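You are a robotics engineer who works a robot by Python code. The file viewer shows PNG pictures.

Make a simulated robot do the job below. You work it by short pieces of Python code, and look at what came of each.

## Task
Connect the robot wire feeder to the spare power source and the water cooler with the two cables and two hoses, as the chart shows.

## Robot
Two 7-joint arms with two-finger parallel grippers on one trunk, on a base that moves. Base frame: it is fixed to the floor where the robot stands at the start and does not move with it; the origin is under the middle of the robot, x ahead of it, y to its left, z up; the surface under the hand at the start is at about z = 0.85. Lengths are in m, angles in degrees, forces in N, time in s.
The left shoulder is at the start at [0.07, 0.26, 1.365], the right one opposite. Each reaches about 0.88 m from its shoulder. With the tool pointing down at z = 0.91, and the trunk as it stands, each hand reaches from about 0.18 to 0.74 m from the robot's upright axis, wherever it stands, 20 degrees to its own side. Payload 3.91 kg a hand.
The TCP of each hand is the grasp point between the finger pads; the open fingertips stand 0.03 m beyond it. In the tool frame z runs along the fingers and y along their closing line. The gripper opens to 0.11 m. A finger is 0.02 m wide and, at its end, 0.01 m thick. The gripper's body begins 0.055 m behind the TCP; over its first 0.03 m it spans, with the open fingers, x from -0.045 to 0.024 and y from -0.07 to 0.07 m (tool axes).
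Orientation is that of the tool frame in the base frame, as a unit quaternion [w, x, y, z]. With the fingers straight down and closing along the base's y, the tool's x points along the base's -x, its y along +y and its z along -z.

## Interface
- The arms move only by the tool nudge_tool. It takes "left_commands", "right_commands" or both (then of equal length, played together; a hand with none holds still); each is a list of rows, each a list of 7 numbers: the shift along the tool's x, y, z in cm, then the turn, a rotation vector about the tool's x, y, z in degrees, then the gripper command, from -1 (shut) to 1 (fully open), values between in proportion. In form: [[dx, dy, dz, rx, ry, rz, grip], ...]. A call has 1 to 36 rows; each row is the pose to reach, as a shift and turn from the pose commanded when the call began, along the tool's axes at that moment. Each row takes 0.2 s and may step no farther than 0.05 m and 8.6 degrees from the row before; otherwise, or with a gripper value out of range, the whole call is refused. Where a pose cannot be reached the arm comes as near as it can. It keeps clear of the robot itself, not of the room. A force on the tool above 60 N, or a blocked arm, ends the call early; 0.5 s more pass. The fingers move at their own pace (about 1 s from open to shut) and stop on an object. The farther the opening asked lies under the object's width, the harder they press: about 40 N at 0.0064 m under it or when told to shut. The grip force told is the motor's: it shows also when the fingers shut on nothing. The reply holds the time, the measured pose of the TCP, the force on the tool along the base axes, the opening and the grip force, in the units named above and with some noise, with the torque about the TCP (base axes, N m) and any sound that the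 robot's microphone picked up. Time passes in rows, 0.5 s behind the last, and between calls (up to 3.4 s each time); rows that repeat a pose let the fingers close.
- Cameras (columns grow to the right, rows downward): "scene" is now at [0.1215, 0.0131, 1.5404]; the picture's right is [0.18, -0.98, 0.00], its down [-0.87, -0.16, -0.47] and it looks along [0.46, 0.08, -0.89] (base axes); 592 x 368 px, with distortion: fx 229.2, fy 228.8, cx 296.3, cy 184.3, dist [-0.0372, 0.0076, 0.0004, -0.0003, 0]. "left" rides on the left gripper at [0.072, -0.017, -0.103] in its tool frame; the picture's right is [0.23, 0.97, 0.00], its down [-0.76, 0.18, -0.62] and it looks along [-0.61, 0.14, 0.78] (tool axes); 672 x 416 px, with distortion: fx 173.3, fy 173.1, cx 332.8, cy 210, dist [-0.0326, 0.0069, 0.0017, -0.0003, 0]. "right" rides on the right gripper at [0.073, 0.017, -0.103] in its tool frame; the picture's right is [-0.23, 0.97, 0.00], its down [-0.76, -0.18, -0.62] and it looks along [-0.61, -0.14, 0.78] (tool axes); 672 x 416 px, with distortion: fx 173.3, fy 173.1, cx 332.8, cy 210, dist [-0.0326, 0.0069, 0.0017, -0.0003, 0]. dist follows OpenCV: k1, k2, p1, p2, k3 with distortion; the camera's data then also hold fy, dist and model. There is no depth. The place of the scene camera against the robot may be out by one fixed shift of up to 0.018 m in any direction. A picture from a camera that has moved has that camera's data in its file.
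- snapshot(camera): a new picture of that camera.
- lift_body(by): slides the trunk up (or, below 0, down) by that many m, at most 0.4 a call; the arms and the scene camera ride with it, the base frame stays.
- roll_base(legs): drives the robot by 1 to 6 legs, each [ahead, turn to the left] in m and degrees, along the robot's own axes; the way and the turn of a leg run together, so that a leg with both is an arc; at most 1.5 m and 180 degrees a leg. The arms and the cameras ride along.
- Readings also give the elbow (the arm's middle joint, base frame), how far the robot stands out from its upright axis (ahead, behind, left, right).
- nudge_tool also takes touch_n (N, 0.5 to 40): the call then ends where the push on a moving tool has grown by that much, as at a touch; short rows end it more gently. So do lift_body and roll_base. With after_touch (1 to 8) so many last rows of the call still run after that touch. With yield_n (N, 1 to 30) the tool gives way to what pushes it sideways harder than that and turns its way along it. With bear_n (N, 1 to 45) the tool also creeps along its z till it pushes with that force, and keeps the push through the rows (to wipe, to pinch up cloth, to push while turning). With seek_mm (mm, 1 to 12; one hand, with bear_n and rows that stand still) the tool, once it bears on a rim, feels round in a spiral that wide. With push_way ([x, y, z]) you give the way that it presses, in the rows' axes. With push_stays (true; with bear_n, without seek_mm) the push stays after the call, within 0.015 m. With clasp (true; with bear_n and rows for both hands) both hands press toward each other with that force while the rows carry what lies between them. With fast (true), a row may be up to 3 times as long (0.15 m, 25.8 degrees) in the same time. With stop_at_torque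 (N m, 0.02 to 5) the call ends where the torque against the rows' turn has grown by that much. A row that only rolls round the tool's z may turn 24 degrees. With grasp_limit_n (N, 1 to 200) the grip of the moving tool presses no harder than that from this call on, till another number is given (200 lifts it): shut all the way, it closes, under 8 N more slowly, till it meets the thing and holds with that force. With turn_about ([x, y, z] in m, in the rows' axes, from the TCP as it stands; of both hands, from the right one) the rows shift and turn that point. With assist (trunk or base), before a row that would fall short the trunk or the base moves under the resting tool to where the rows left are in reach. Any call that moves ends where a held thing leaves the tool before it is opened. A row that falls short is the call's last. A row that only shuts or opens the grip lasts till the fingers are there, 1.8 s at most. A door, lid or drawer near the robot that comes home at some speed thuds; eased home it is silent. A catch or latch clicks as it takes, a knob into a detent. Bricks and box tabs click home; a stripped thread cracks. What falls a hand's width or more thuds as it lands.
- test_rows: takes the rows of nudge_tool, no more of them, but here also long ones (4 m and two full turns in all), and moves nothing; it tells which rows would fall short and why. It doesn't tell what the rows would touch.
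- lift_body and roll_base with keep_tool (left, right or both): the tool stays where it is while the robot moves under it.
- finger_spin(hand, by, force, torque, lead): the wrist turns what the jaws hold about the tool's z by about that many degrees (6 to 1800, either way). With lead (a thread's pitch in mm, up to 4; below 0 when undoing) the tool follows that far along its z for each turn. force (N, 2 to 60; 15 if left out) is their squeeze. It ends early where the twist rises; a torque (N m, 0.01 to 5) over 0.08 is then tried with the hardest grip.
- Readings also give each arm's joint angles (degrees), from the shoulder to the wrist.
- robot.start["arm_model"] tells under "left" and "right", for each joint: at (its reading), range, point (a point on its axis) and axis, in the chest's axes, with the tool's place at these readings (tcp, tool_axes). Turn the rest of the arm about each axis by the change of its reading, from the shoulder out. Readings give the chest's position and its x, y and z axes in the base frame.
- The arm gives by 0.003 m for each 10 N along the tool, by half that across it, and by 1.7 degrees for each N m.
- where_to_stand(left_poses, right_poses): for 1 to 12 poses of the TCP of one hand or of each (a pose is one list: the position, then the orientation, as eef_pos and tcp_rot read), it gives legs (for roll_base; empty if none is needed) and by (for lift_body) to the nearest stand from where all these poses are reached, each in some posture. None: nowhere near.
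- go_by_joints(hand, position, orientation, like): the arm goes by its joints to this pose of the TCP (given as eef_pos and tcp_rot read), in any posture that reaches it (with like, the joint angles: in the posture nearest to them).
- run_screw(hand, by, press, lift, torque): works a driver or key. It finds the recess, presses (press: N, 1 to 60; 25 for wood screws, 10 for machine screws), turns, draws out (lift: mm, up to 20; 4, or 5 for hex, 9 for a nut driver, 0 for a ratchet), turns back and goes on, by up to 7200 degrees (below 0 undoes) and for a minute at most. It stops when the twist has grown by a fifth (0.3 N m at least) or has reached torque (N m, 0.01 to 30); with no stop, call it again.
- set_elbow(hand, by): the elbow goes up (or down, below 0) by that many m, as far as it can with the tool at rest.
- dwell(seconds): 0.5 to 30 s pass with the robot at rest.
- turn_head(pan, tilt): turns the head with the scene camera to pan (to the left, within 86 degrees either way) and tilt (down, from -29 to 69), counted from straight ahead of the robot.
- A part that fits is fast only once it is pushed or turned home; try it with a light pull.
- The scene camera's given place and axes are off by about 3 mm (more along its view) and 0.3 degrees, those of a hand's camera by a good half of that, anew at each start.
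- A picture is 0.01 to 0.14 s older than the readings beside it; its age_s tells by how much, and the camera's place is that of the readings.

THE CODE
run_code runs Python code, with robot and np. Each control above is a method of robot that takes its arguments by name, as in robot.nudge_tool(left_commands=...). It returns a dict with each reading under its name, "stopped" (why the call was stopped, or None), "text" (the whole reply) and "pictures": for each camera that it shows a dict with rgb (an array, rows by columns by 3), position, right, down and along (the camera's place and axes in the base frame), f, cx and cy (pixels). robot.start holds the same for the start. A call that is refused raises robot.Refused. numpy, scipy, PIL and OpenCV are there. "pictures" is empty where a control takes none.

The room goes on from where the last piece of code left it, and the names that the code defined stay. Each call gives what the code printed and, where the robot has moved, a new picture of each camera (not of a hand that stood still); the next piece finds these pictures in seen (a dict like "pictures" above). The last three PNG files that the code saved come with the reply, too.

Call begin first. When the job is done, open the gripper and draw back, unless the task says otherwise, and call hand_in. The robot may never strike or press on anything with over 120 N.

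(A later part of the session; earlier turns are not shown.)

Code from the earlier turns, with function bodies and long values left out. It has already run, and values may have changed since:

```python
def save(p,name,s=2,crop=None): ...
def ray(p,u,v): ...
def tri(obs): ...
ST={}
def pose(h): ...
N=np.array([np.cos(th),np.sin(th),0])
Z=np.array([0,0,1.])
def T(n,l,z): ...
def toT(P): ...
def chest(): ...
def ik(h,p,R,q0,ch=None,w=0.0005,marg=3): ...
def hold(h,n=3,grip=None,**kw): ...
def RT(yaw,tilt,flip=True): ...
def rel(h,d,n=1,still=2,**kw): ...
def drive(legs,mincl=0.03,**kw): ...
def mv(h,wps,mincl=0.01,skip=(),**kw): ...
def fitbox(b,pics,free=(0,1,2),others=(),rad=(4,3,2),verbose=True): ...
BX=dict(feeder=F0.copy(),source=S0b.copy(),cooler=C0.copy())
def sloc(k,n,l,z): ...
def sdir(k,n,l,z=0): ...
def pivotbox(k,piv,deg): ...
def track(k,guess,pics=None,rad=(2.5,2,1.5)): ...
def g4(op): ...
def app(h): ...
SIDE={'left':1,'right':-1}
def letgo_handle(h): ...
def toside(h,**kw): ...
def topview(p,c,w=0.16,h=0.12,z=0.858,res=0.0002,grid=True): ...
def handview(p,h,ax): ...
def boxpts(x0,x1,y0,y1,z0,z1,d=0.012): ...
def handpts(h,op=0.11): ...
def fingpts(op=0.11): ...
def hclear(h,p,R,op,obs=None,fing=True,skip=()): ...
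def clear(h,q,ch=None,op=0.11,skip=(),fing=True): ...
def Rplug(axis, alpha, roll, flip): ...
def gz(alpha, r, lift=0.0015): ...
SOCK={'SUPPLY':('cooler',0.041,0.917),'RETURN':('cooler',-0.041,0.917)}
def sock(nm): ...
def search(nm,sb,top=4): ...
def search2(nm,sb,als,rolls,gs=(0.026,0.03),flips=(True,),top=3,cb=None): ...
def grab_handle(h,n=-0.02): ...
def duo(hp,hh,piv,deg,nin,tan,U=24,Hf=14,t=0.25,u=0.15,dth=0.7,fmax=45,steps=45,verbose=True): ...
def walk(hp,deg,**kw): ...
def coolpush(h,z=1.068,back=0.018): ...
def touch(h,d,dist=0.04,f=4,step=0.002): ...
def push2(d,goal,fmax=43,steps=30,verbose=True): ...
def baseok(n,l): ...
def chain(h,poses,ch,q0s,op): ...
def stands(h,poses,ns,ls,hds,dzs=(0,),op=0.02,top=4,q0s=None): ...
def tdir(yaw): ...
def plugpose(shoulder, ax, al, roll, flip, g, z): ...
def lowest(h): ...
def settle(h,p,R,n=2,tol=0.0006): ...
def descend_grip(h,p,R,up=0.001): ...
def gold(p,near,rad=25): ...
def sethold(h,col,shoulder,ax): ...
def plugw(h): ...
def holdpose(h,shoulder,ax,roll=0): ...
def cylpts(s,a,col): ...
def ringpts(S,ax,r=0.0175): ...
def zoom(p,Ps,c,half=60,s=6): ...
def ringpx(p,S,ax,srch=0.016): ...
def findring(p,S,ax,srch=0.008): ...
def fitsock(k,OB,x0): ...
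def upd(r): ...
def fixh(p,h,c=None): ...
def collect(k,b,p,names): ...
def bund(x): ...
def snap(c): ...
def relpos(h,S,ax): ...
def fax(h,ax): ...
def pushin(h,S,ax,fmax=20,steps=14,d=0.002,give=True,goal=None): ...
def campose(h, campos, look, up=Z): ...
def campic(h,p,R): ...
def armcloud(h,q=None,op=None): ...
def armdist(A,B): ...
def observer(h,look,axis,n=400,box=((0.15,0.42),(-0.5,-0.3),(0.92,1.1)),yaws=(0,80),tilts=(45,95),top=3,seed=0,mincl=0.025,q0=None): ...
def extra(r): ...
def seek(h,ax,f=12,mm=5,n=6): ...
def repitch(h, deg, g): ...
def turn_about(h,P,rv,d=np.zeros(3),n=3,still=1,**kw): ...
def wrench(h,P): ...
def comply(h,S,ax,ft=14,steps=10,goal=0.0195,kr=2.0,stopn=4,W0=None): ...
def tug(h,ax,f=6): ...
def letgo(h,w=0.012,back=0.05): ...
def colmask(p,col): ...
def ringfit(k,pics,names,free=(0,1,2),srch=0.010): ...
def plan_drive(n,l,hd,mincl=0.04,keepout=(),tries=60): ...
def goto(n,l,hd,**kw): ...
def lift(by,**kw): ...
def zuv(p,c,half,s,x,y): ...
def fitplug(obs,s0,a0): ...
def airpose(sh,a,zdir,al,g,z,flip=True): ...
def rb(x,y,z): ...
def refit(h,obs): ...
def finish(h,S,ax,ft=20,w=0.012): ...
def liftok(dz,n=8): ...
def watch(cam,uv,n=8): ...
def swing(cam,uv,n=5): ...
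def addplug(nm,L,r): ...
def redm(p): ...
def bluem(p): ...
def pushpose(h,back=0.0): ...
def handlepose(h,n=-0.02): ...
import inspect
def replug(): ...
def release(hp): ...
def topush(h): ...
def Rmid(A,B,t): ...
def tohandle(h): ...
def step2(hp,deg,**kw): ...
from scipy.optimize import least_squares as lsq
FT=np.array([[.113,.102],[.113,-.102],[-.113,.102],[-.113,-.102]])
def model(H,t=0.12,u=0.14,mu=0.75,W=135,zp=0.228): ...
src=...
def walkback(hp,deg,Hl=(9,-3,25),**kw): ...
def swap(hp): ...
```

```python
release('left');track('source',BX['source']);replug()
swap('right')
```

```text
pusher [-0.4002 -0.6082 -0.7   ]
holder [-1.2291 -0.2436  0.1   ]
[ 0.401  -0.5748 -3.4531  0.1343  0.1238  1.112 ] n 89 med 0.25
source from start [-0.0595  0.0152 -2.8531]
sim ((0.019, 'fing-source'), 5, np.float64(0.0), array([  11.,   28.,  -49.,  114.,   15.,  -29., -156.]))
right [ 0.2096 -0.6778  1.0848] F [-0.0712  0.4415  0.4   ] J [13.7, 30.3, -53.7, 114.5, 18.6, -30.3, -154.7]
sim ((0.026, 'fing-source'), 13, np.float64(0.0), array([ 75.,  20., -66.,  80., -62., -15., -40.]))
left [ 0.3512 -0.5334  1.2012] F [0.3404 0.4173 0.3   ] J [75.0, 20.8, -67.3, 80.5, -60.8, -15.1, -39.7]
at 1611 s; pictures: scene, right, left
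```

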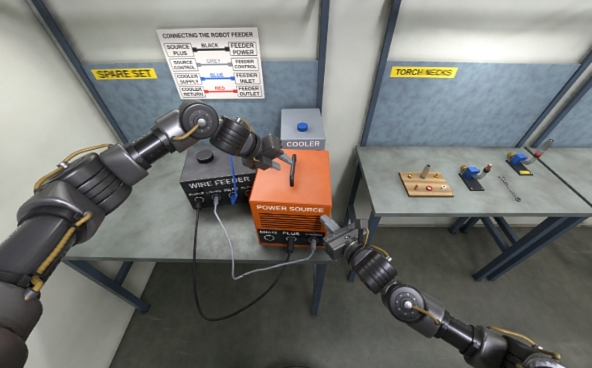

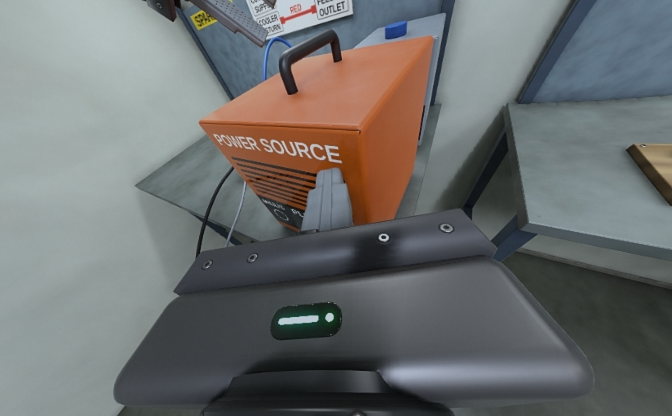

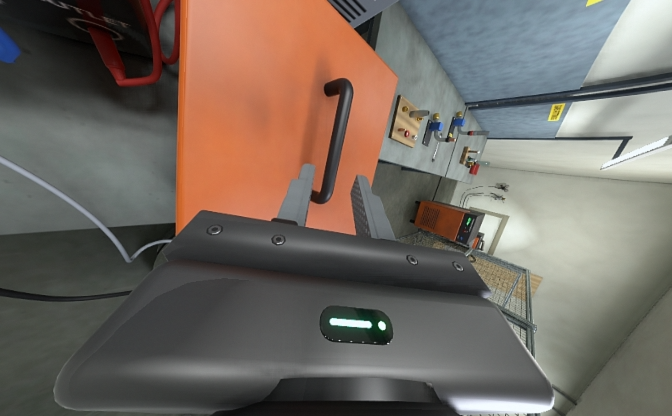

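```python
step2('right',7.2,Hl=(10,-5,25))
```

```text
handle 0.0138 [-0.9815  3.5562 -0.6   ]
right touch [ 0.2477 -0.6643  1.0773] went 0.0122
preload [ 7.  4. 23.]
0 ang 0.01 0.0 push [19. -1. -1.] hold [ 3.  4. 24.] dz 0.0 0.0138
1 ang -0.07 0.0 push [21. -1. -2.] hold [ 4.  6. 27.] dz 0.0001 0.0138
2 ang -0.04 0.0 push [26. -3.  3.] hold [ 6.  5. 26.] dz 0.0001 0.0138
3 ang -0.04 0.0 push [31. -2.  4.] hold [ 8.  3. 26.] dz 0.0001 0.0138
4 ang 0.08 0.0 push [ 34. -11.   3.] hold [ 8.  6. 28.] dz 0.0001 0.0138
5 ang 0.65 0.72 push [33. -9.  4.] hold [10.  5. 26.] dz 0.0008 0.0138
6 ang 1.45 1.79 push [ 33. -10.   5.] hold [12.  1. 25.] dz 0.0015 0.0135
7 ang 1.82 1.94 push [33. -9.  4.] hold [11.  3. 25.] dz 0.0019 0.0138
8 ang 2.85 2.59 push [ 33. -10.   6.] hold [10.  3. 23.] dz 0.0026 0.0138
9 ang 3.19 3.03 push [34. -7.  4.] hold [12.  1. 26.] dz 0.0015 0.0138
10 ang 4.13 4.1 push [31. -7.  6.] hold [11.  2. 26.] dz 0.0024 0.0137
11 ang 4.7 4.4 push [33. -6.  4.] hold [11.  1. 26.] dz 0.0012 0.0135
12 ang 5.46 5.01 push [33. -6.  4.] hold [10.  4. 24.] dz 0.0041 0.0135
13 ang 5.73 5.23 push [35. -8.  5.] hold [12.  3. 26.] dz 0.0042 0.0135
14 ang 6.65 6.45 push [34. -4.  3.] hold [10.  4. 21.] dz 0.0033 0.0138
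15 ang 7.48 6.66 push [31. -5.  6.] hold [13.  4. 23.] dz 0.0029 0.0137
reached
turned 7.48 steps 16 max [36. 30.]
[ 0.4126 -0.59    4.3997  0.1343  0.1238  1.112 ] n 94 med 0.27
source from start [-0.0479 -0.      4.9997]
at 1640 s; pictures: scene, right, left
```

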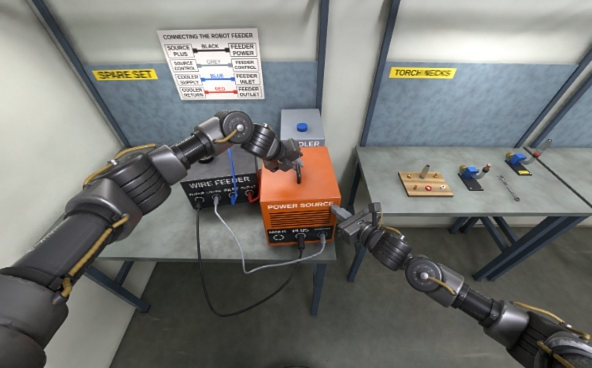

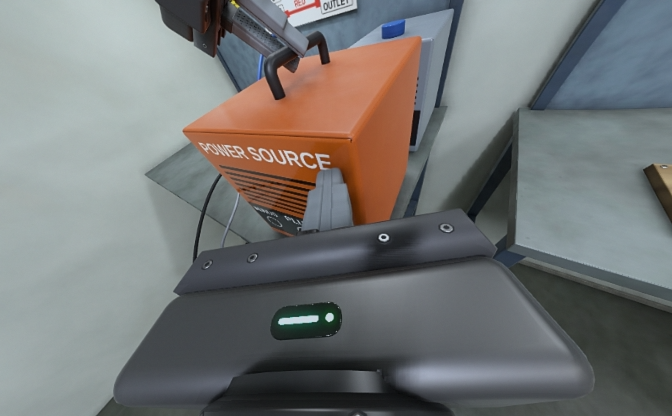

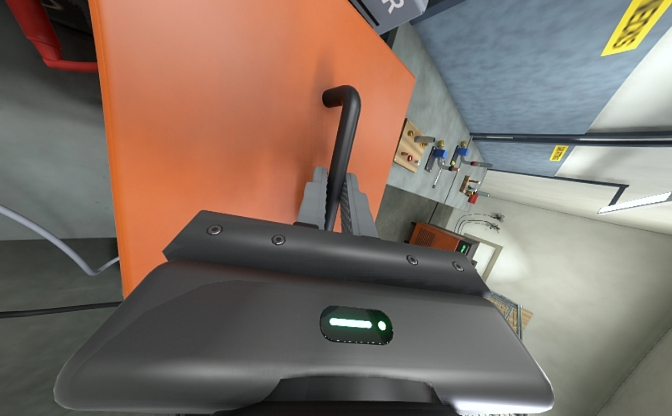

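```python
release('right');track('source',BX['source']);replug()
print(toT(pose('left')[0]),toT(pose('right')[0]))
```

```text
pusher [ 0.131  -0.2507 -0.1   ]
holder [ 0.5184 -0.6864 -0.2   ]
[ 0.412  -0.5902  4.3966  0.1343  0.1238  1.112 ] n 90 med 0.24
source from start [-0.0485 -0.0002  4.9966]
[ 0.3616 -0.5508  1.2066] [ 0.225  -0.7215  1.0863]
at 1649 s; pictures: scene, right, left
```

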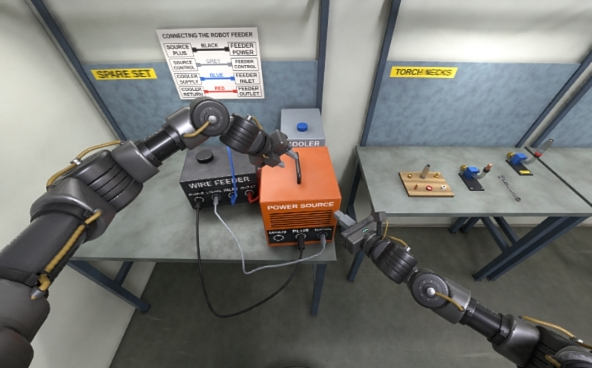

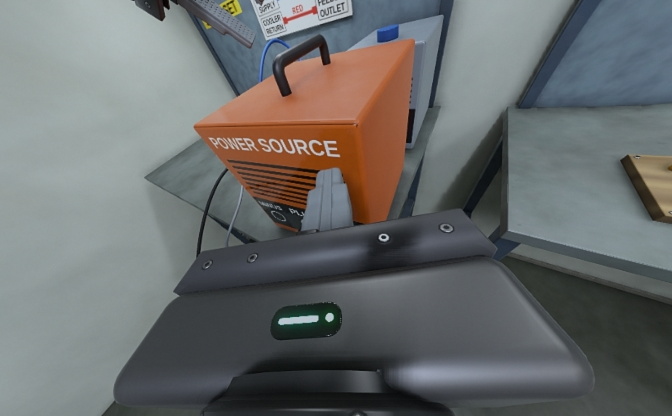

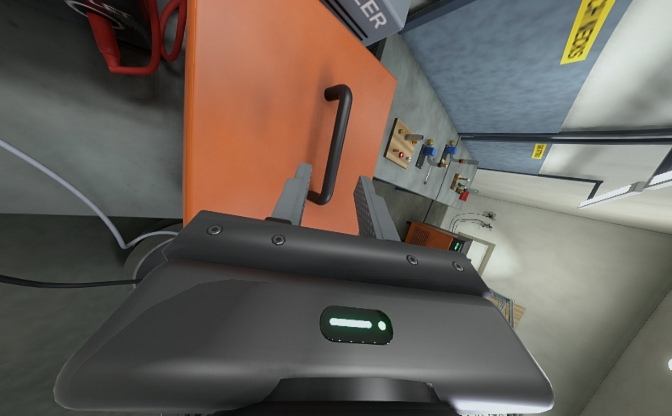

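```python
hold('left',4,grip=-1)
r=mv('left',[(T(0.28,-0.50,1.26),None),(T(0.14,-0.36,1.30),RT(-10,55))],grip=-1)
r=mv('right',[(T(0.20,-0.76,1.24),RT(25,60)),(T(0.30,-0.72,1.27),RT(20,40))],grip=-1)
```

```text
NOT MOVED ((0.045, 'fing-handle'), 1, np.float64(0.437), array([ 139.,   26., -146.,  143.,  -35.,  -42.,   -6.])) left hand would fall short: row 8, 9 (row 8: joint 4 at its end (1 is at the shoulder); short by 0.02 m and 4.0 degrees; the last pose is in reach with the trunk moved by -0.2 m; with assist the robot looks for a place from which the rows are in reach)
sim ((0.034, 'fing-source'), 4, np.float64(0.0), array([ 89.,  31., -75., 108., -80., -30., -39.]))
right [ 0.2979 -0.7174  1.2718] F [-0.5541  0.9072 -0.2   ] J [95.6, 31.6, -86.6, 109.8, -71.9, -27.4, -36.3]
at 1653 s; pictures: scene, right, left
```

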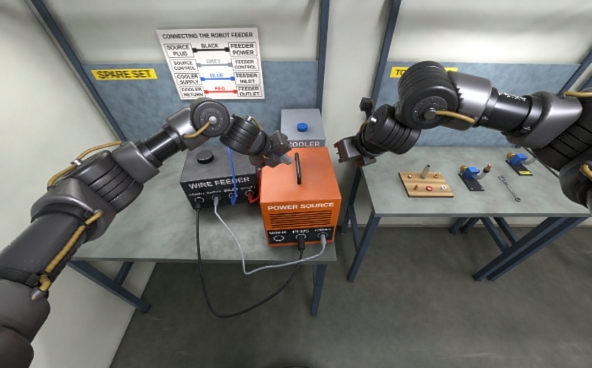

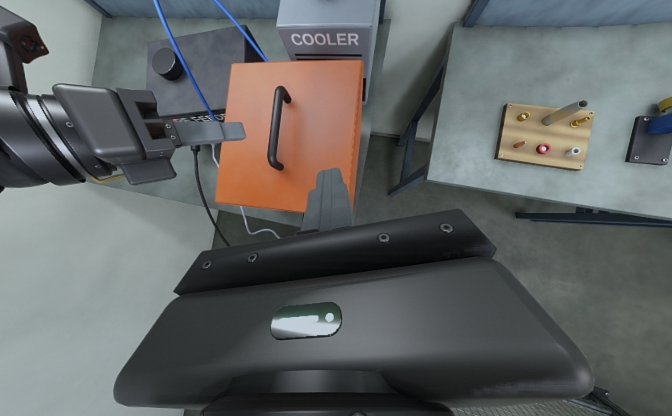

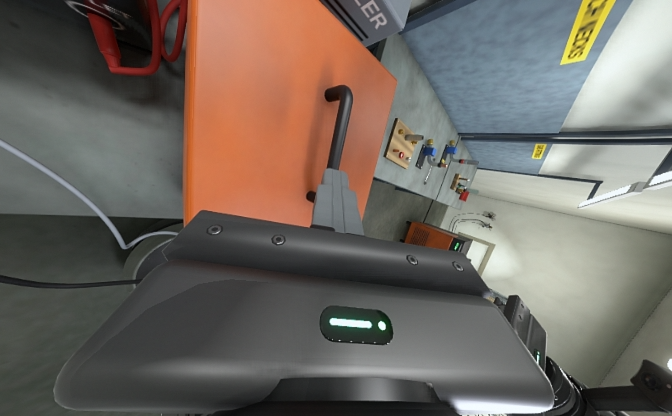

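```python
r=mv('left',[(T(0.30,-0.52,1.25),None),(T(0.19,-0.47,1.27),RT(-35,60))],grip=-1)
c0=chest()
for dn in (0.1,0.15,0.2):
    ch=(c0[0]+N*dn,c0[1])
    for pt,R in [(T(0.56,-0.68,1.20),RT(20,30)),(T(0.56,-0.68,1.20),RT(40,35)),(T(0.555,-0.66,1.18),RT(70,35))]:
        q,e=ik('right',pt,R,np.array(ST['right_joint angles']),ch)
        print(dn,q.round(),round(e,3),clear('right',q,ch,0.0)[:2],toT(campic('right',pt,R)['position']))
```

```text
sim ((0.043, 'fing-handle'), 6, np.float64(0.0), array([ 72.,  38., -66., 138., -71., -50., -46.]))
left [ 0.1911 -0.47    1.268 ] F [-0.2208 -0.0356 -0.9   ] J [75.5, 38.6, -69.7, 138.4, -67.7, -50.0, -45.5]
0.1 [  94.    6. -101.   45.  -57.   -1.  -68.] 0.0 [(0.058, 'fing-source'), (0.093, 'fing-cooler')] [ 0.5768 -0.692   1.3257]
0.1 [  93.   12. -101.   50.  -48.    8.  -86.] 0.0 [(0.058, 'fing-source'), (0.092, 'fing-cooler')] [ 0.5715 -0.6926  1.3262]
0.1 [  94.    3. -131.   33.  -23.   48.  -93.] 0.0 [(0.038, 'fing-source'), (0.08, 'fing-cooler')] [ 0.5712 -0.6651  1.3062]
0.15 [ 92.  14. -94.  66. -62. -12. -60.] 0.0 [(0.058, 'fing-source'), (0.093, 'fing-cooler')] [ 0.5768 -0.692   1.3257]
0.15 [ 91.  20. -95.  70. -51.  -3. -80.] 0.0 [(0.058, 'fing-source'), (0.092, 'fing-cooler')] [ 0.5715 -0.6926  1.3262]
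0.15 [  94.   14. -110.   56.  -42.   27. -105.] 0.0 [(0.038, 'fing-source'), (0.08, 'fing-cooler')] [ 0.5712 -0.6651  1.3062]
0.2 [ 91.  19. -91.  82. -67. -19. -50.] 0.0 [(0.058, 'fing-source'), (0.093, 'fing-cooler')] [ 0.5768 -0.692   1.3257]
0.2 [ 90.  25. -91.  85. -55. -11. -74.] 0.0 [(0.058, 'fing-source'), (0.092, 'fing-cooler')] [ 0.5715 -0.6926  1.3262]
0.2 [  91.   22.  -98.   73.  -49.   13. -104.] 0.0 [(0.038, 'fing-source'), (0.08, 'fing-cooler')] [ 0.5712 -0.6651  1.3062]
at 1657 s; pictures: scene, left
```

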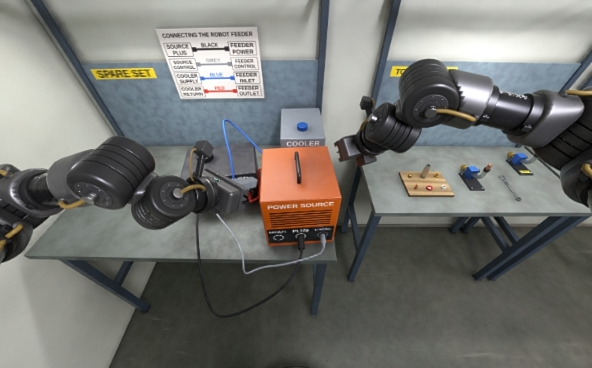

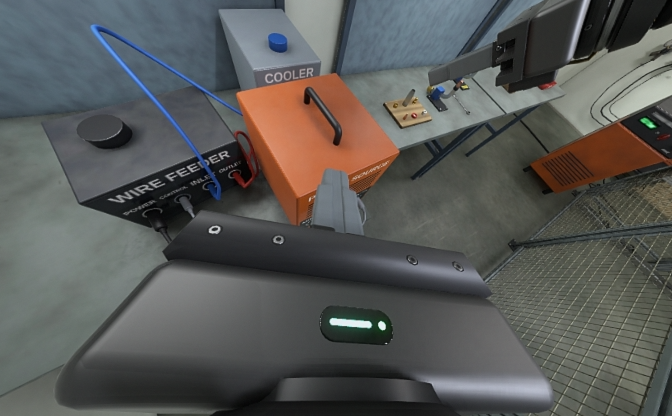

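```python
print({k:v for k,v in ST.items() if 'stand' in k or 'out' in k})
r=drive([[0.10,0]])
if r and not r['stopped']:
    r=mv('right',[(T(0.555,-0.69,1.20),RT(55,35))],grip=-1)
    pr=snap('right');save(pr,'a.png',3,crop=(150,0,550,240))
```

```text
{'stands out': [0.641, 0.284, 0.548, 0.496], "left joints allow a turn about the tool's z of": [120.0, -220.0], "right joints allow a turn about the tool's z of": [210.0, -140.0], 'right hand out of reach, approached as far as the arm can': 'row 8 (row 8: joint 4 at its end (1 is at the shoulder); short by 0.01 m and 3.0 degrees)'}
sim ((0.13, 'right', 'fing-source', array([-0.31, -0.58,  0.  ]), 0), array([-0.216, -0.576,  0.   ]), 0.5)
base [-0.2151 -0.575   0.    ] 0.2 None
sim ((0.058, 'fing-source'), 18, np.float64(0.0), array([  92.,   13., -100.,   45.,  -50.,   20., -104.]))
right [ 0.5516 -0.6912  1.2029] F [-0.7221 -0.2977 -0.9   ] J [91.2, 12.4, -96.4, 42.3, -53.2, 18.1, -107.7]
at 1661 s; pictures: scene, right, left, a.png
```

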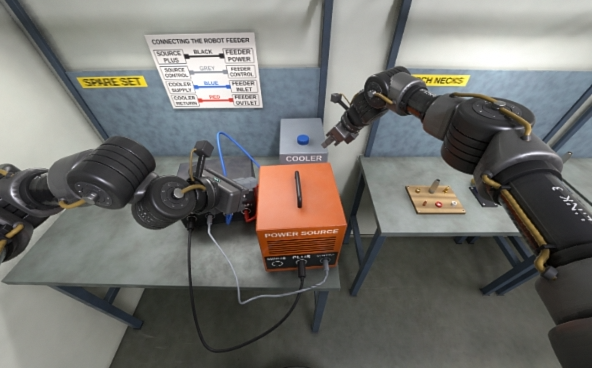

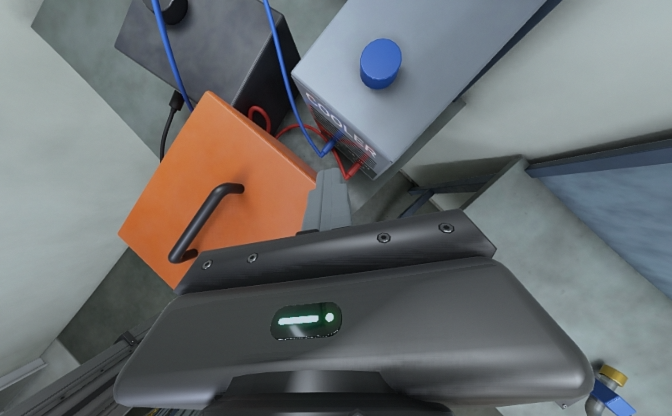

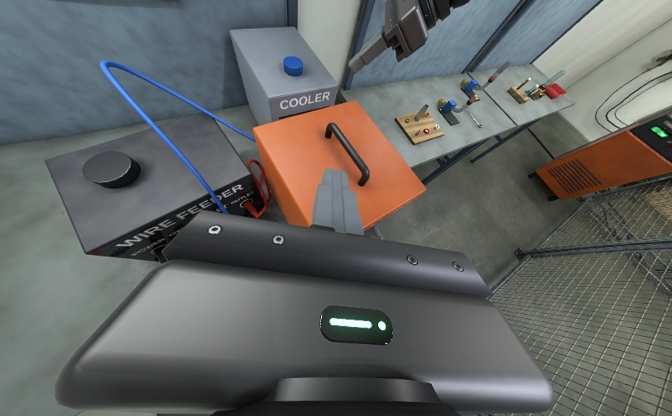

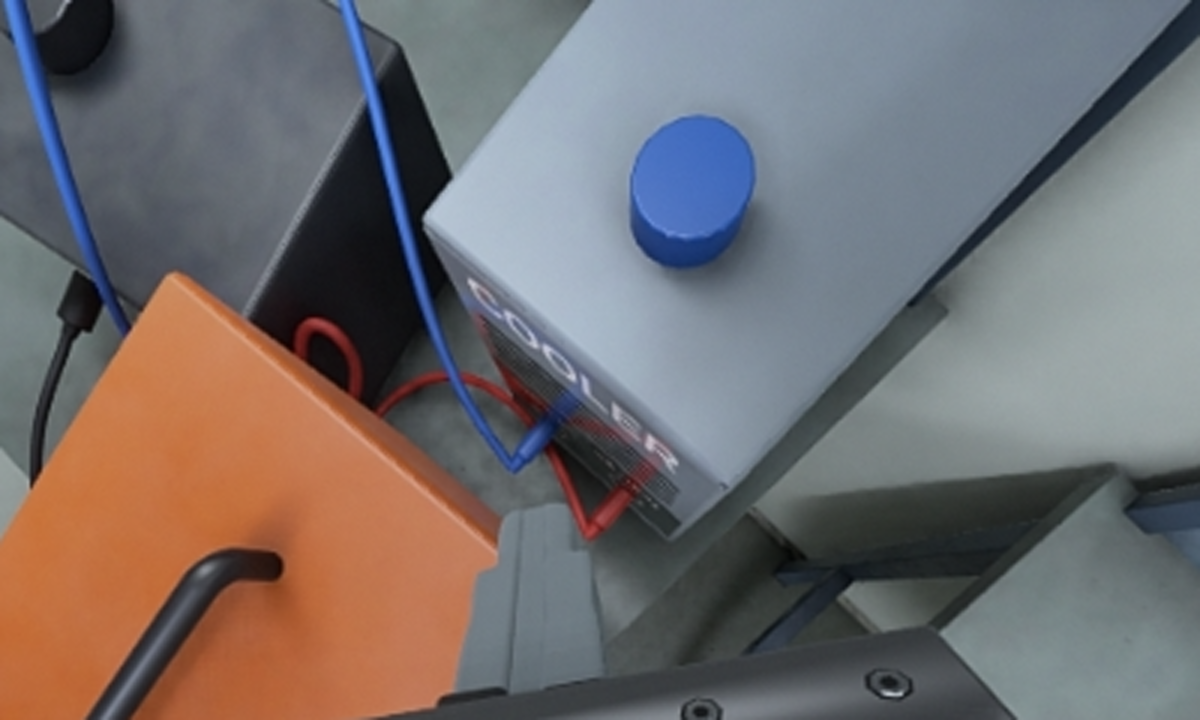

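```python
print(SOCK);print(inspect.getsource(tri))
pA=pr
def onz(p,uv,z):
    d=ray(p,uv) if 'ray' in globals() else None
    c=np.array(p['position']);return c+d*(z-c[2])/d[2]
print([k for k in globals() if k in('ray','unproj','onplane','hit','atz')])
r=mv('right',[(T(0.555,-0.76,1.16),RT(75,45))],grip=-1)
pB=snap('right');save(pB,'a.png',3,crop=(150,0,550,240))
```

```text
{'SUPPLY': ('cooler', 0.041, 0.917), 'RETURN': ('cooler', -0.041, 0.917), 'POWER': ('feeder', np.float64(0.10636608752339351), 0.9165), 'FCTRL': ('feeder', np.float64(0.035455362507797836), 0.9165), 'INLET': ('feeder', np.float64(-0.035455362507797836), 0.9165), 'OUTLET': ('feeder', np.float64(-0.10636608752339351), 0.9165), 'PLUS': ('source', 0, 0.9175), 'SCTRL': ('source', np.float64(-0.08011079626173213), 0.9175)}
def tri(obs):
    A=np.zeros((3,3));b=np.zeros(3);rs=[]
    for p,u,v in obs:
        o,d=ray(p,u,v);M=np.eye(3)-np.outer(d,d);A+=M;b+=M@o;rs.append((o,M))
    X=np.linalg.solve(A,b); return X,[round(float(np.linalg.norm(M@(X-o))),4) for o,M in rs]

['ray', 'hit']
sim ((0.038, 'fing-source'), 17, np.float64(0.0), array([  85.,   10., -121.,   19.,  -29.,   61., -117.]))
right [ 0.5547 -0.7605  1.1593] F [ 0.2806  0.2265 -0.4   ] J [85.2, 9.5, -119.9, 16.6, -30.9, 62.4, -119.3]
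at 1662 s; pictures: scene, right, a.png
```

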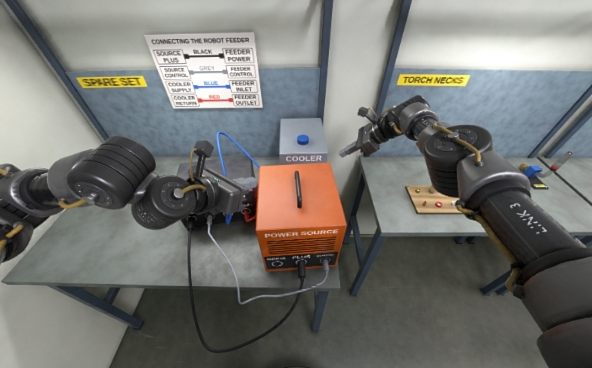

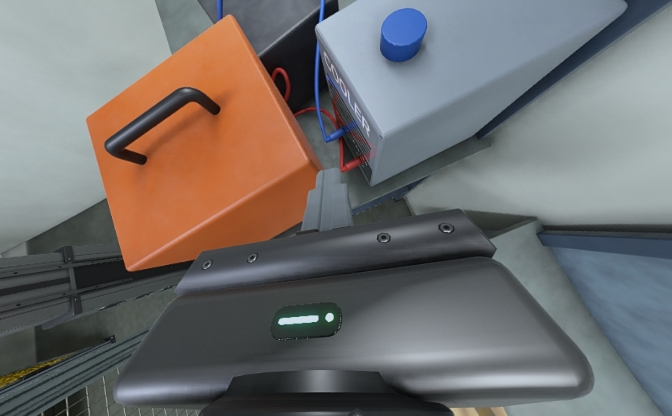

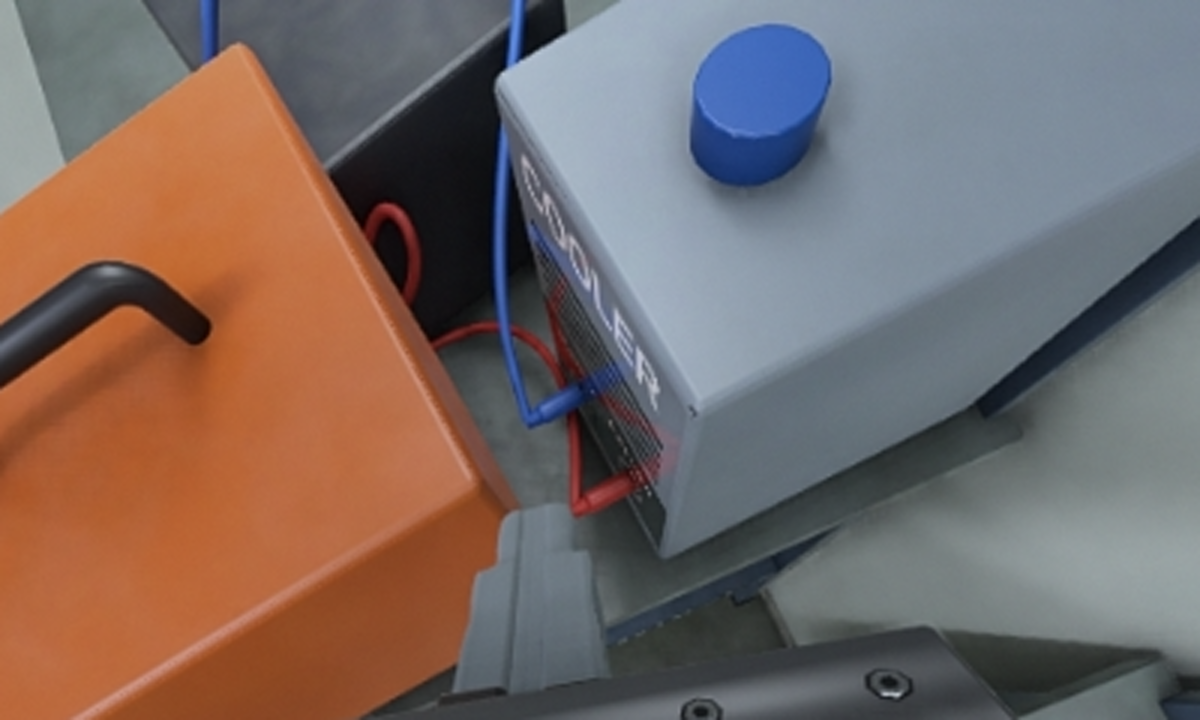

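```python
def onz(p,u,v,z):
    o,d=ray(p,u,v);return toT(o+d*(z-o[2])/d[2])
cv=lambda x,y:(150+(x+.5)/3-.5,(y+.5)/3-.5)
print('blue tail',onz(pB,*cv(526,422),0.917),onz(pA,*cv(510,468),0.917))
print('red tail',onz(pB,*cv(572,512),0.917),onz(pA,*cv(587,540),0.917))
print('src back-left',onz(pB,*cv(240,42),1.112),onz(pA,*cv(174,270),1.112),'back-right',onz(pB,*cv(476,482),1.112))
print('cooler front-left',onz(pB,*cv(495,75),1.096),'front-right',onz(pB,*cv(694,412),1.096))
b=fitbox(BX['source'],[pA,pB],others=[BX[j] for j in BX if j!='source'],rad=(2.5,2,1.5));print(b)
b2=fitbox(BX['cooler'],[pA,pB],others=[BX[j] for j in BX if j!='cooler'],rad=(2.5,2,1.5));print(b2)
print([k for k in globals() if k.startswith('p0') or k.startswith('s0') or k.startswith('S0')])
```

```text
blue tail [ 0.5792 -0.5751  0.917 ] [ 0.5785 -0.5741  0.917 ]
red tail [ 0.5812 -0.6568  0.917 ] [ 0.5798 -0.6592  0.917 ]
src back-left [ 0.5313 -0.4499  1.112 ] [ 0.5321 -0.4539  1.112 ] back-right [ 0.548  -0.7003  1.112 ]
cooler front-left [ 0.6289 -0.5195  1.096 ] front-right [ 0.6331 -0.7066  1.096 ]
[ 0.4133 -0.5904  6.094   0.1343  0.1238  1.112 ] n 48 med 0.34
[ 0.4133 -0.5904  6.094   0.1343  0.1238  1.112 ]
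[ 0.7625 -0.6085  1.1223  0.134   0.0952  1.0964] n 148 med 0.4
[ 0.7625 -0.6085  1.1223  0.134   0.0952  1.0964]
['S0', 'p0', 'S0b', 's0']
at 1662 s; pictures: none, as the robot has not moved
```

```python
r=mv('right',[(T(0.50,-0.73,1.22),RT(60,38)),(T(0.40,-0.70,1.26),RT(40,40))],grip=-1)
r=drive([[-0.085,0]])
track('source',BX['source']);replug()
p,R=pushpose('left',0.02)
r=mv('left',[(p+Z*0.14,Rmid(pose('left')[1],R,0.6)),(p+Z*0.08,R),(p,R)],grip=-1)
p,R=handlepose('right')
if r: r=mv('right',[(p-R[:,2]*0.06+Z*0.03,R),(p-R[:,2]*0.06,R)],grip=g4(0.034))
```

```text
sim ((0.045, 'fing-source'), 28, np.float64(0.0), array([ 96.,  35., -91., 106., -56., -15., -62.]))
right [ 0.3999 -0.6986  1.2605] F [ 0.0598  0.1908 -0.1   ] J [89.5, 34.3, -79.6, 105.3, -64.8, -17.7, -63.6]
sim ((0.111, 'right', 'fing-handle', array([-0.27, -0.58,  0.  ]), 0), array([-0.304, -0.577,  0.   ]), 0.20000000000000284)
base [-0.2995 -0.5796  0.    ] 0.2 None
[ 0.4125 -0.59    4.7553  0.1343  0.1238  1.112 ] n 105 med 0.24
source from start [-0.048  -0.      5.3553]
sim ((0.019, 'fing-source'), 6, np.float64(0.0), array([   4.,   20.,  -39.,  115.,    9.,  -31., -164.]))
left [ 0.2169 -0.4905  1.0862] F [-0.1068  0.6623 -0.1   ] J [8.7, 24.1, -46.6, 115.4, 15.0, -31.6, -161.3]
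sim ((0.026, 'fing-handle'), 20, np.float64(0.0), array([ 79.,  24., -73.,  82., -58., -11., -37.]))
right [ 0.3663 -0.6306  1.2028] F [ 0.4187  1.3359 -0.5   ] J [78.7, 23.7, -73.4, 82.1, -57.7, -10.5, -37.3]
at 1671 s; pictures: scene, right, left
```

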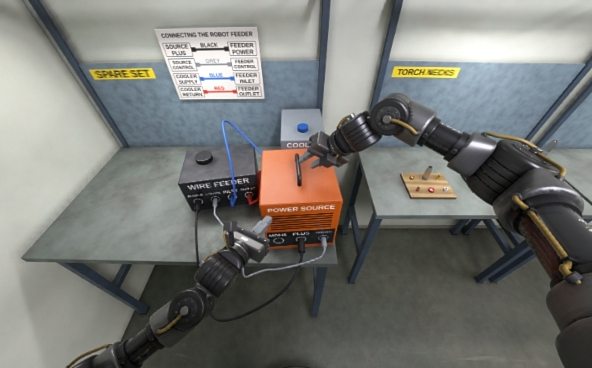

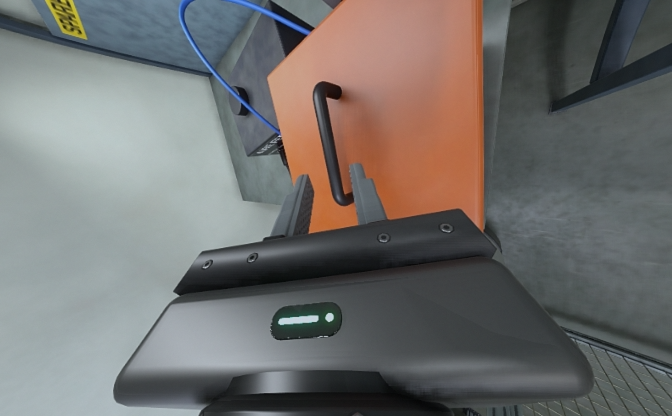

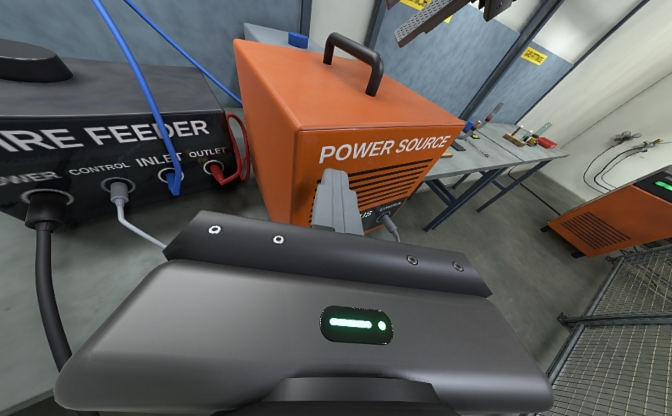

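```python
upd(robot.set_elbow(hand='left',by=0.05));print(ST['left_joint angles'])
step2('left',-7.2,Hl=(10,-5,25))
```

```text
[25.7, 32.9, -74.7, 114.9, 35.8, -34.1, -153.0]
handle 0.0136 [0.6878 2.1948 2.    ]
left touch [ 0.2578 -0.5027  1.0778] went 0.0143
preload [ 8. -5. 22.]
0 ang -0.01 -0.03 push [17. -1. -1.] hold [ 5. -4. 25.] dz 0.0001 0.0136
1 ang -0.02 -0.03 push [21.  1.  1.] hold [ 6. -5. 28.] dz 0.0001 0.0136
2 ang -0.03 -0.03 push [27.  2.  0.] hold [ 4. -6. 26.] dz 0.0001 0.0136
3 ang 0.05 -0.03 push [28.  7.  4.] hold [ 7. -4. 27.] dz 0.0001 0.0136
4 ang 0.04 -0.03 push [30. 14.  4.] hold [11. -3. 25.] dz 0.0002 0.0136
5 ang -0.65 -0.38 push [30. 12.  5.] hold [11. -2. 27.] dz 0.0006 0.0136
6 ang -1.1 -0.95 push [30. 12.  4.] hold [13. -1. 25.] dz 0.0009 0.0136
7 ang -1.28 -1.28 push [31. 11.  5.] hold [11. -0. 25.] dz 0.0009 0.0136
8 ang -2.16 -1.92 push [34. 12.  2.] hold [10. -1. 24.] dz 0.0008 0.0136
9 ang -3.11 -2.5 push [30. 10.  4.] hold [14. -1. 24.] dz 0.002 0.0136
10 ang -3.78 -2.99 push [29.  8.  4.] hold [10. -2. 26.] dz 0.001 0.0136
11 ang -4.55 -3.19 push [32. 10.  3.] hold [12. -0. 24.] dz 0.0018 0.0141
12 ang -5.01 -3.9 push [29.  9.  6.] hold [13. -2. 24.] dz 0.0019 0.0135
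13 ang -5.78 -4.64 push [30.  7.  3.] hold [ 9. -3. 24.] dz 0.0025 0.0135
14 ang -6.52 -5.44 push [32.  6.  5.] hold [13. -1. 24.] dz 0.0026 0.0135
15 ang -6.86 -5.64 push [33.  8.  3.] hold [10. -2. 25.] dz 0.0027 0.0139
reached
turned -6.86 steps 16 max [36. 29.]
[ 0.4222 -0.5772 -2.9303  0.1343  0.1238  1.112 ] n 84 med 0.26
source from start [-0.0383  0.0128 -2.3303]
at 1702 s; pictures: scene, right, left
```

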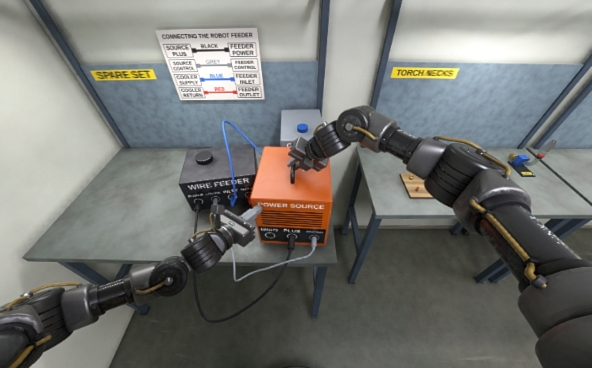

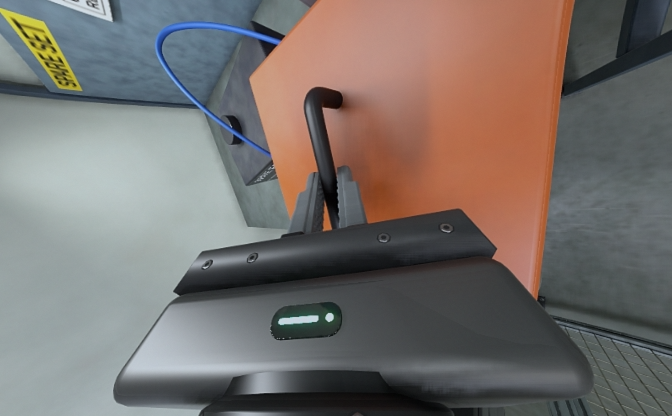

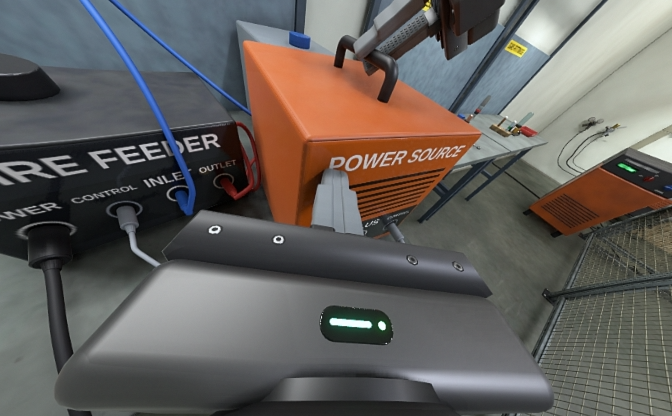

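```python
release('left');track('source',BX['source']);replug()
swap('right')
```

```text
pusher [ 0.5541 -0.9072  0.7   ]
holder [-0.2208 -0.0356  0.5   ]
[ 0.4221 -0.5772 -2.871   0.1343  0.1238  1.112 ] n 89 med 0.23
source from start [-0.0384  0.0128 -2.271 ]
sim ((0.019, 'fing-source'), 5, np.float64(0.0), array([  13.,   30.,  -50.,  114.,   14.,  -30., -154.]))
right [ 0.2314 -0.6845  1.0832] F [-0.3518  0.215   0.    ] J [16.2, 32.6, -55.7, 114.2, 18.2, -29.8, -151.2]
sim ((0.025, 'fing-source'), 13, np.float64(0.0), array([ 79.,  21., -74.,  79., -57., -12., -36.]))
left [ 0.3732 -0.5368  1.2028] F [-1.9626  0.0911  0.5   ] J [79.0, 20.4, -74.4, 79.1, -56.5, -11.9, -36.3]
at 1720 s; pictures: scene, right, left
```

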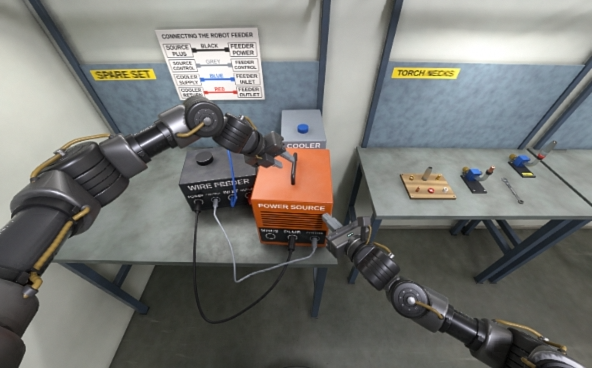

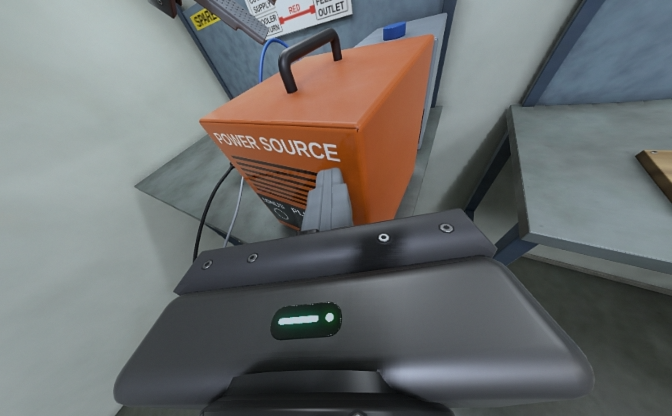

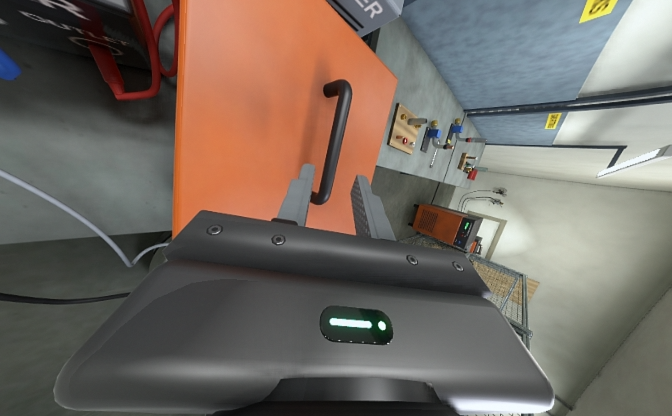

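```python
a=step2('right',5.4,Hl=(10,-5,25))
if a is not None:
    release('right');track('source',BX['source']);replug()
```

```text
handle 0.0137 [0.3857 4.9093 1.    ]
right touch [ 0.2677 -0.6696  1.0784] went 0.0109
preload [10.  5. 24.]
0 ang -0.01 0.0 push [14.  1.  1.] hold [ 7.  4. 24.] dz 0.0 0.0137
1 ang 0.06 0.03 push [29.  1.  2.] hold [ 1.  5. 28.] dz 0.0 0.0137
2 ang 0.0 0.0 push [30. -6.  3.] hold [ 5.  5. 26.] dz 0.0001 0.0137
3 ang 0.03 -0.02 push [ 31. -12.   2.] hold [ 9.  5. 26.] dz 0.0001 0.0137
4 ang 0.46 0.36 push [ 31. -11.   4.] hold [11. -1. 24.] dz 0.0016 0.0137
5 ang 1.43 1.06 push [32. -9.  3.] hold [12.  0. 25.] dz 0.0009 0.0137
6 ang 2.22 2.07 push [31. -8.  5.] hold [11.  2. 23.] dz 0.0005 0.0137
7 ang 2.76 1.91 push [32. -9.  4.] hold [10.  3. 30.] dz 0.0025 0.0137
8 ang 3.52 2.94 push [32. -7.  6.] hold [12.  2. 26.] dz 0.0032 0.0137
9 ang 3.89 3.33 push [32. -8.  5.] hold [12.  3. 26.] dz 0.0031 0.0137
10 ang 4.44 3.91 push [31. -9.  5.] hold [13.  1. 26.] dz 0.0029 0.0137
11 ang 5.52 5.12 push [30. -4.  5.] hold [11.  2. 26.] dz 0.0038 0.0137
reached
turned 5.52 steps 12 max [34. 32.]
[ 0.4291 -0.5886  2.6831  0.1343  0.1238  1.112 ] n 92 med 0.23
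source from start [-0.0314  0.0014  3.2831]
pusher [ 0.4529 -0.5611  0.1   ]
holder [0.2507 0.131  0.5   ]
[ 0.4298 -0.5885  2.6123  0.1343  0.1238  1.112 ] n 90 med 0.25
source from start [-0.0307  0.0015  3.2123]
at 1752 s; pictures: scene, right, left
```

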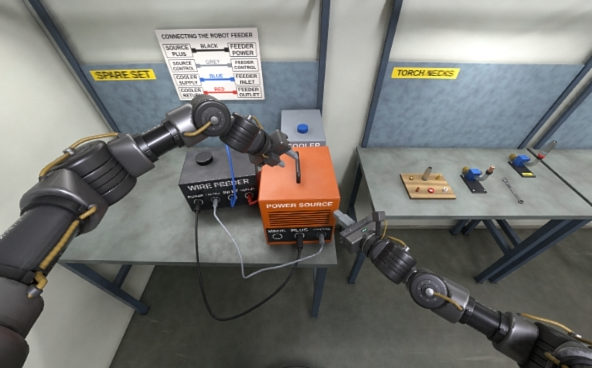

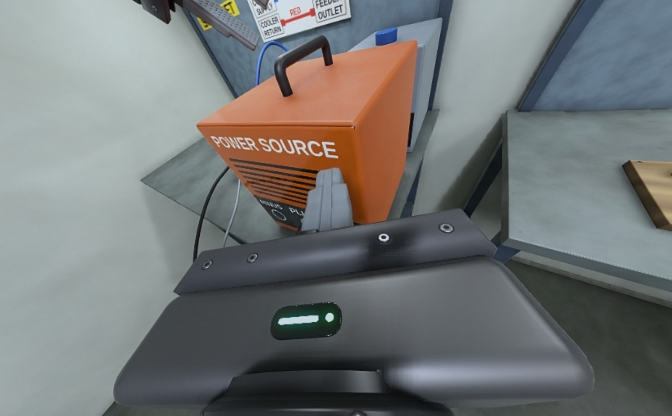

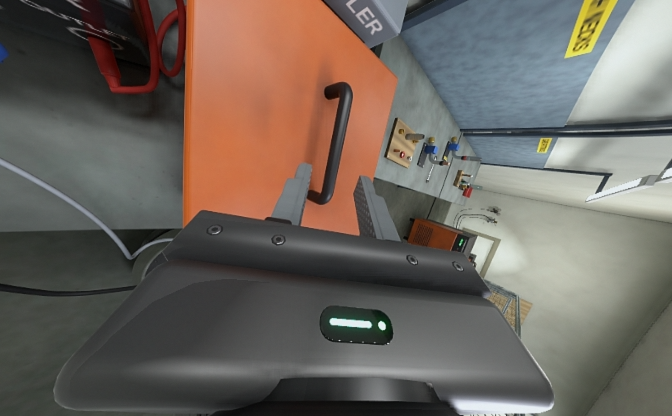

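```python
hold('left',4,grip=-1)
r=mv('left',[(T(0.32,-0.52,1.25),None),(T(0.21,-0.47,1.27),RT(-35,60))],grip=-1)
r=mv('right',[(T(0.22,-0.79,1.07),RT(50,68)),(T(0.235,-0.775,0.95),RT(62,62))],grip=-1)
pr=snap('right');save(pr,'a.png',3,crop=(150,0,550,240))
```

```text
sim ((0.039, 'fing-handle'), 7, np.float64(0.0), array([ 77.,  39., -73., 137., -63., -49., -49.]))
left [ 0.2144 -0.4692  1.2703] F [-0.4956 -0.5783  0.4   ] J [77.2, 39.5, -72.6, 136.3, -62.6, -49.0, -49.2]
sim ((0.033, 'fing-source'), 31, np.float64(0.0), array([  32.,   44.,  -64.,   83.,  -20.,   12., -140.]))
right [ 0.2348 -0.774   0.9508] F [ 0.0299  0.0954 -0.6   ] J [31.9, 44.0, -63.9, 83.2, -20.1, 11.9, -140.5]
at 1759 s; pictures: scene, right, left, a.png
```

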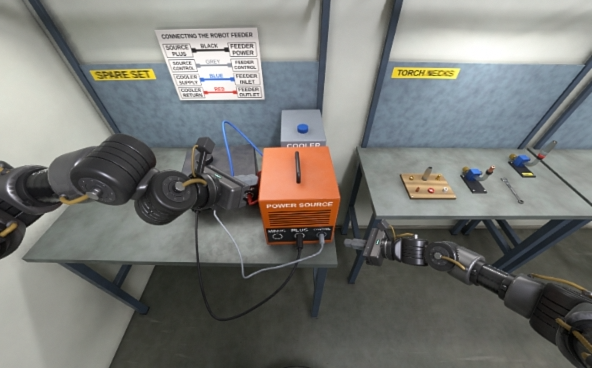

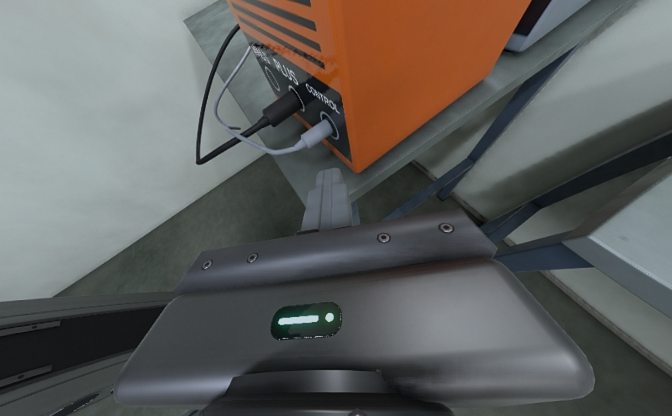

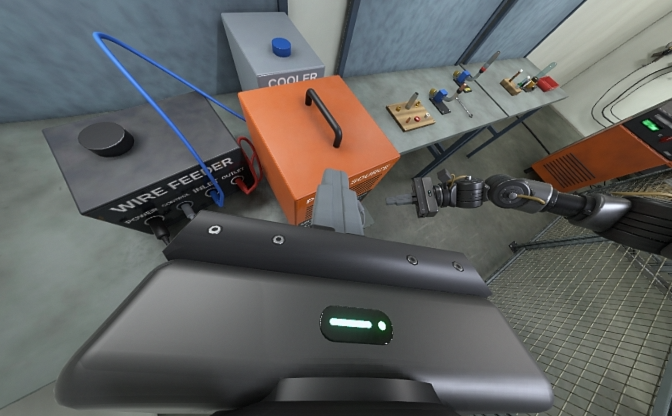

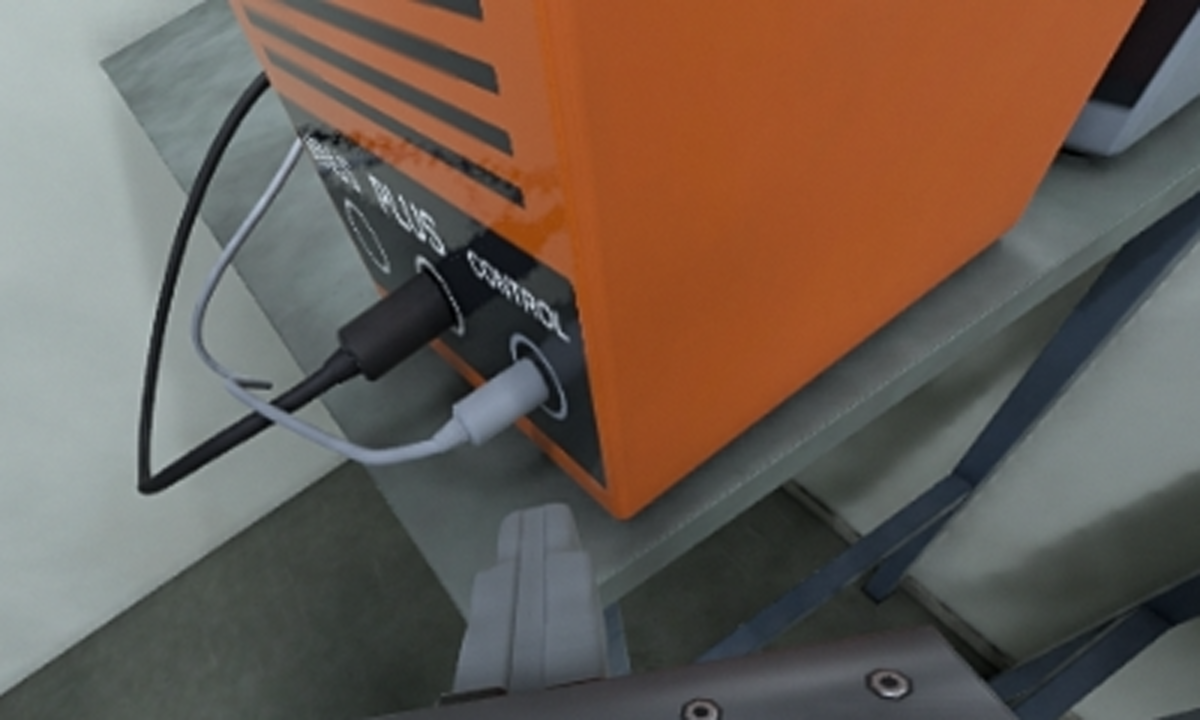

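```python
r=mv('right',[(T(0.22,-0.79,1.10),RT(55,60)),(T(0.30,-0.76,1.25),RT(45,45))],grip=-1)
if r: r=drive([[0.12,0]])
if r and not r['stopped']:
    r=mv('right',[(T(0.565,-0.76,1.20),RT(70,42)),(T(0.572,-0.78,1.12),RT(78,48))],grip=-1)
    pC=snap('right');save(pC,'a.png',4,crop=(200,20,500,220))
```

```text
sim ((0.057, 'fing-source'), 17, np.float64(0.0), array([ 72.,  44., -59., 110., -67., -17., -81.]))
right [ 0.3005 -0.7598  1.2499] F [-0.2208 -0.0356 -0.2   ] J [72.0, 43.8, -58.0, 109.0, -68.0, -17.0, -81.1]
sim ((0.113, 'right', 'fing-source', array([-0.29, -0.58,  0.  ]), 0), array([-0.179, -0.579,  0.   ]), 0.20000000000000284)
base [-0.1802 -0.5777  0.    ] 0.5 None
sim ((0.041, 'fing-source'), 13, np.float64(0.0), array([  80.,   12., -119.,   15.,  -26.,   66., -122.]))
right [ 0.5713 -0.7783  1.1177] F [ 0.131  -0.2507 -0.1   ] J [80.4, 11.2, -118.3, 14.3, -28.8, 65.7, -124.2]
at 1767 s; pictures: scene, right, left, a.png
```

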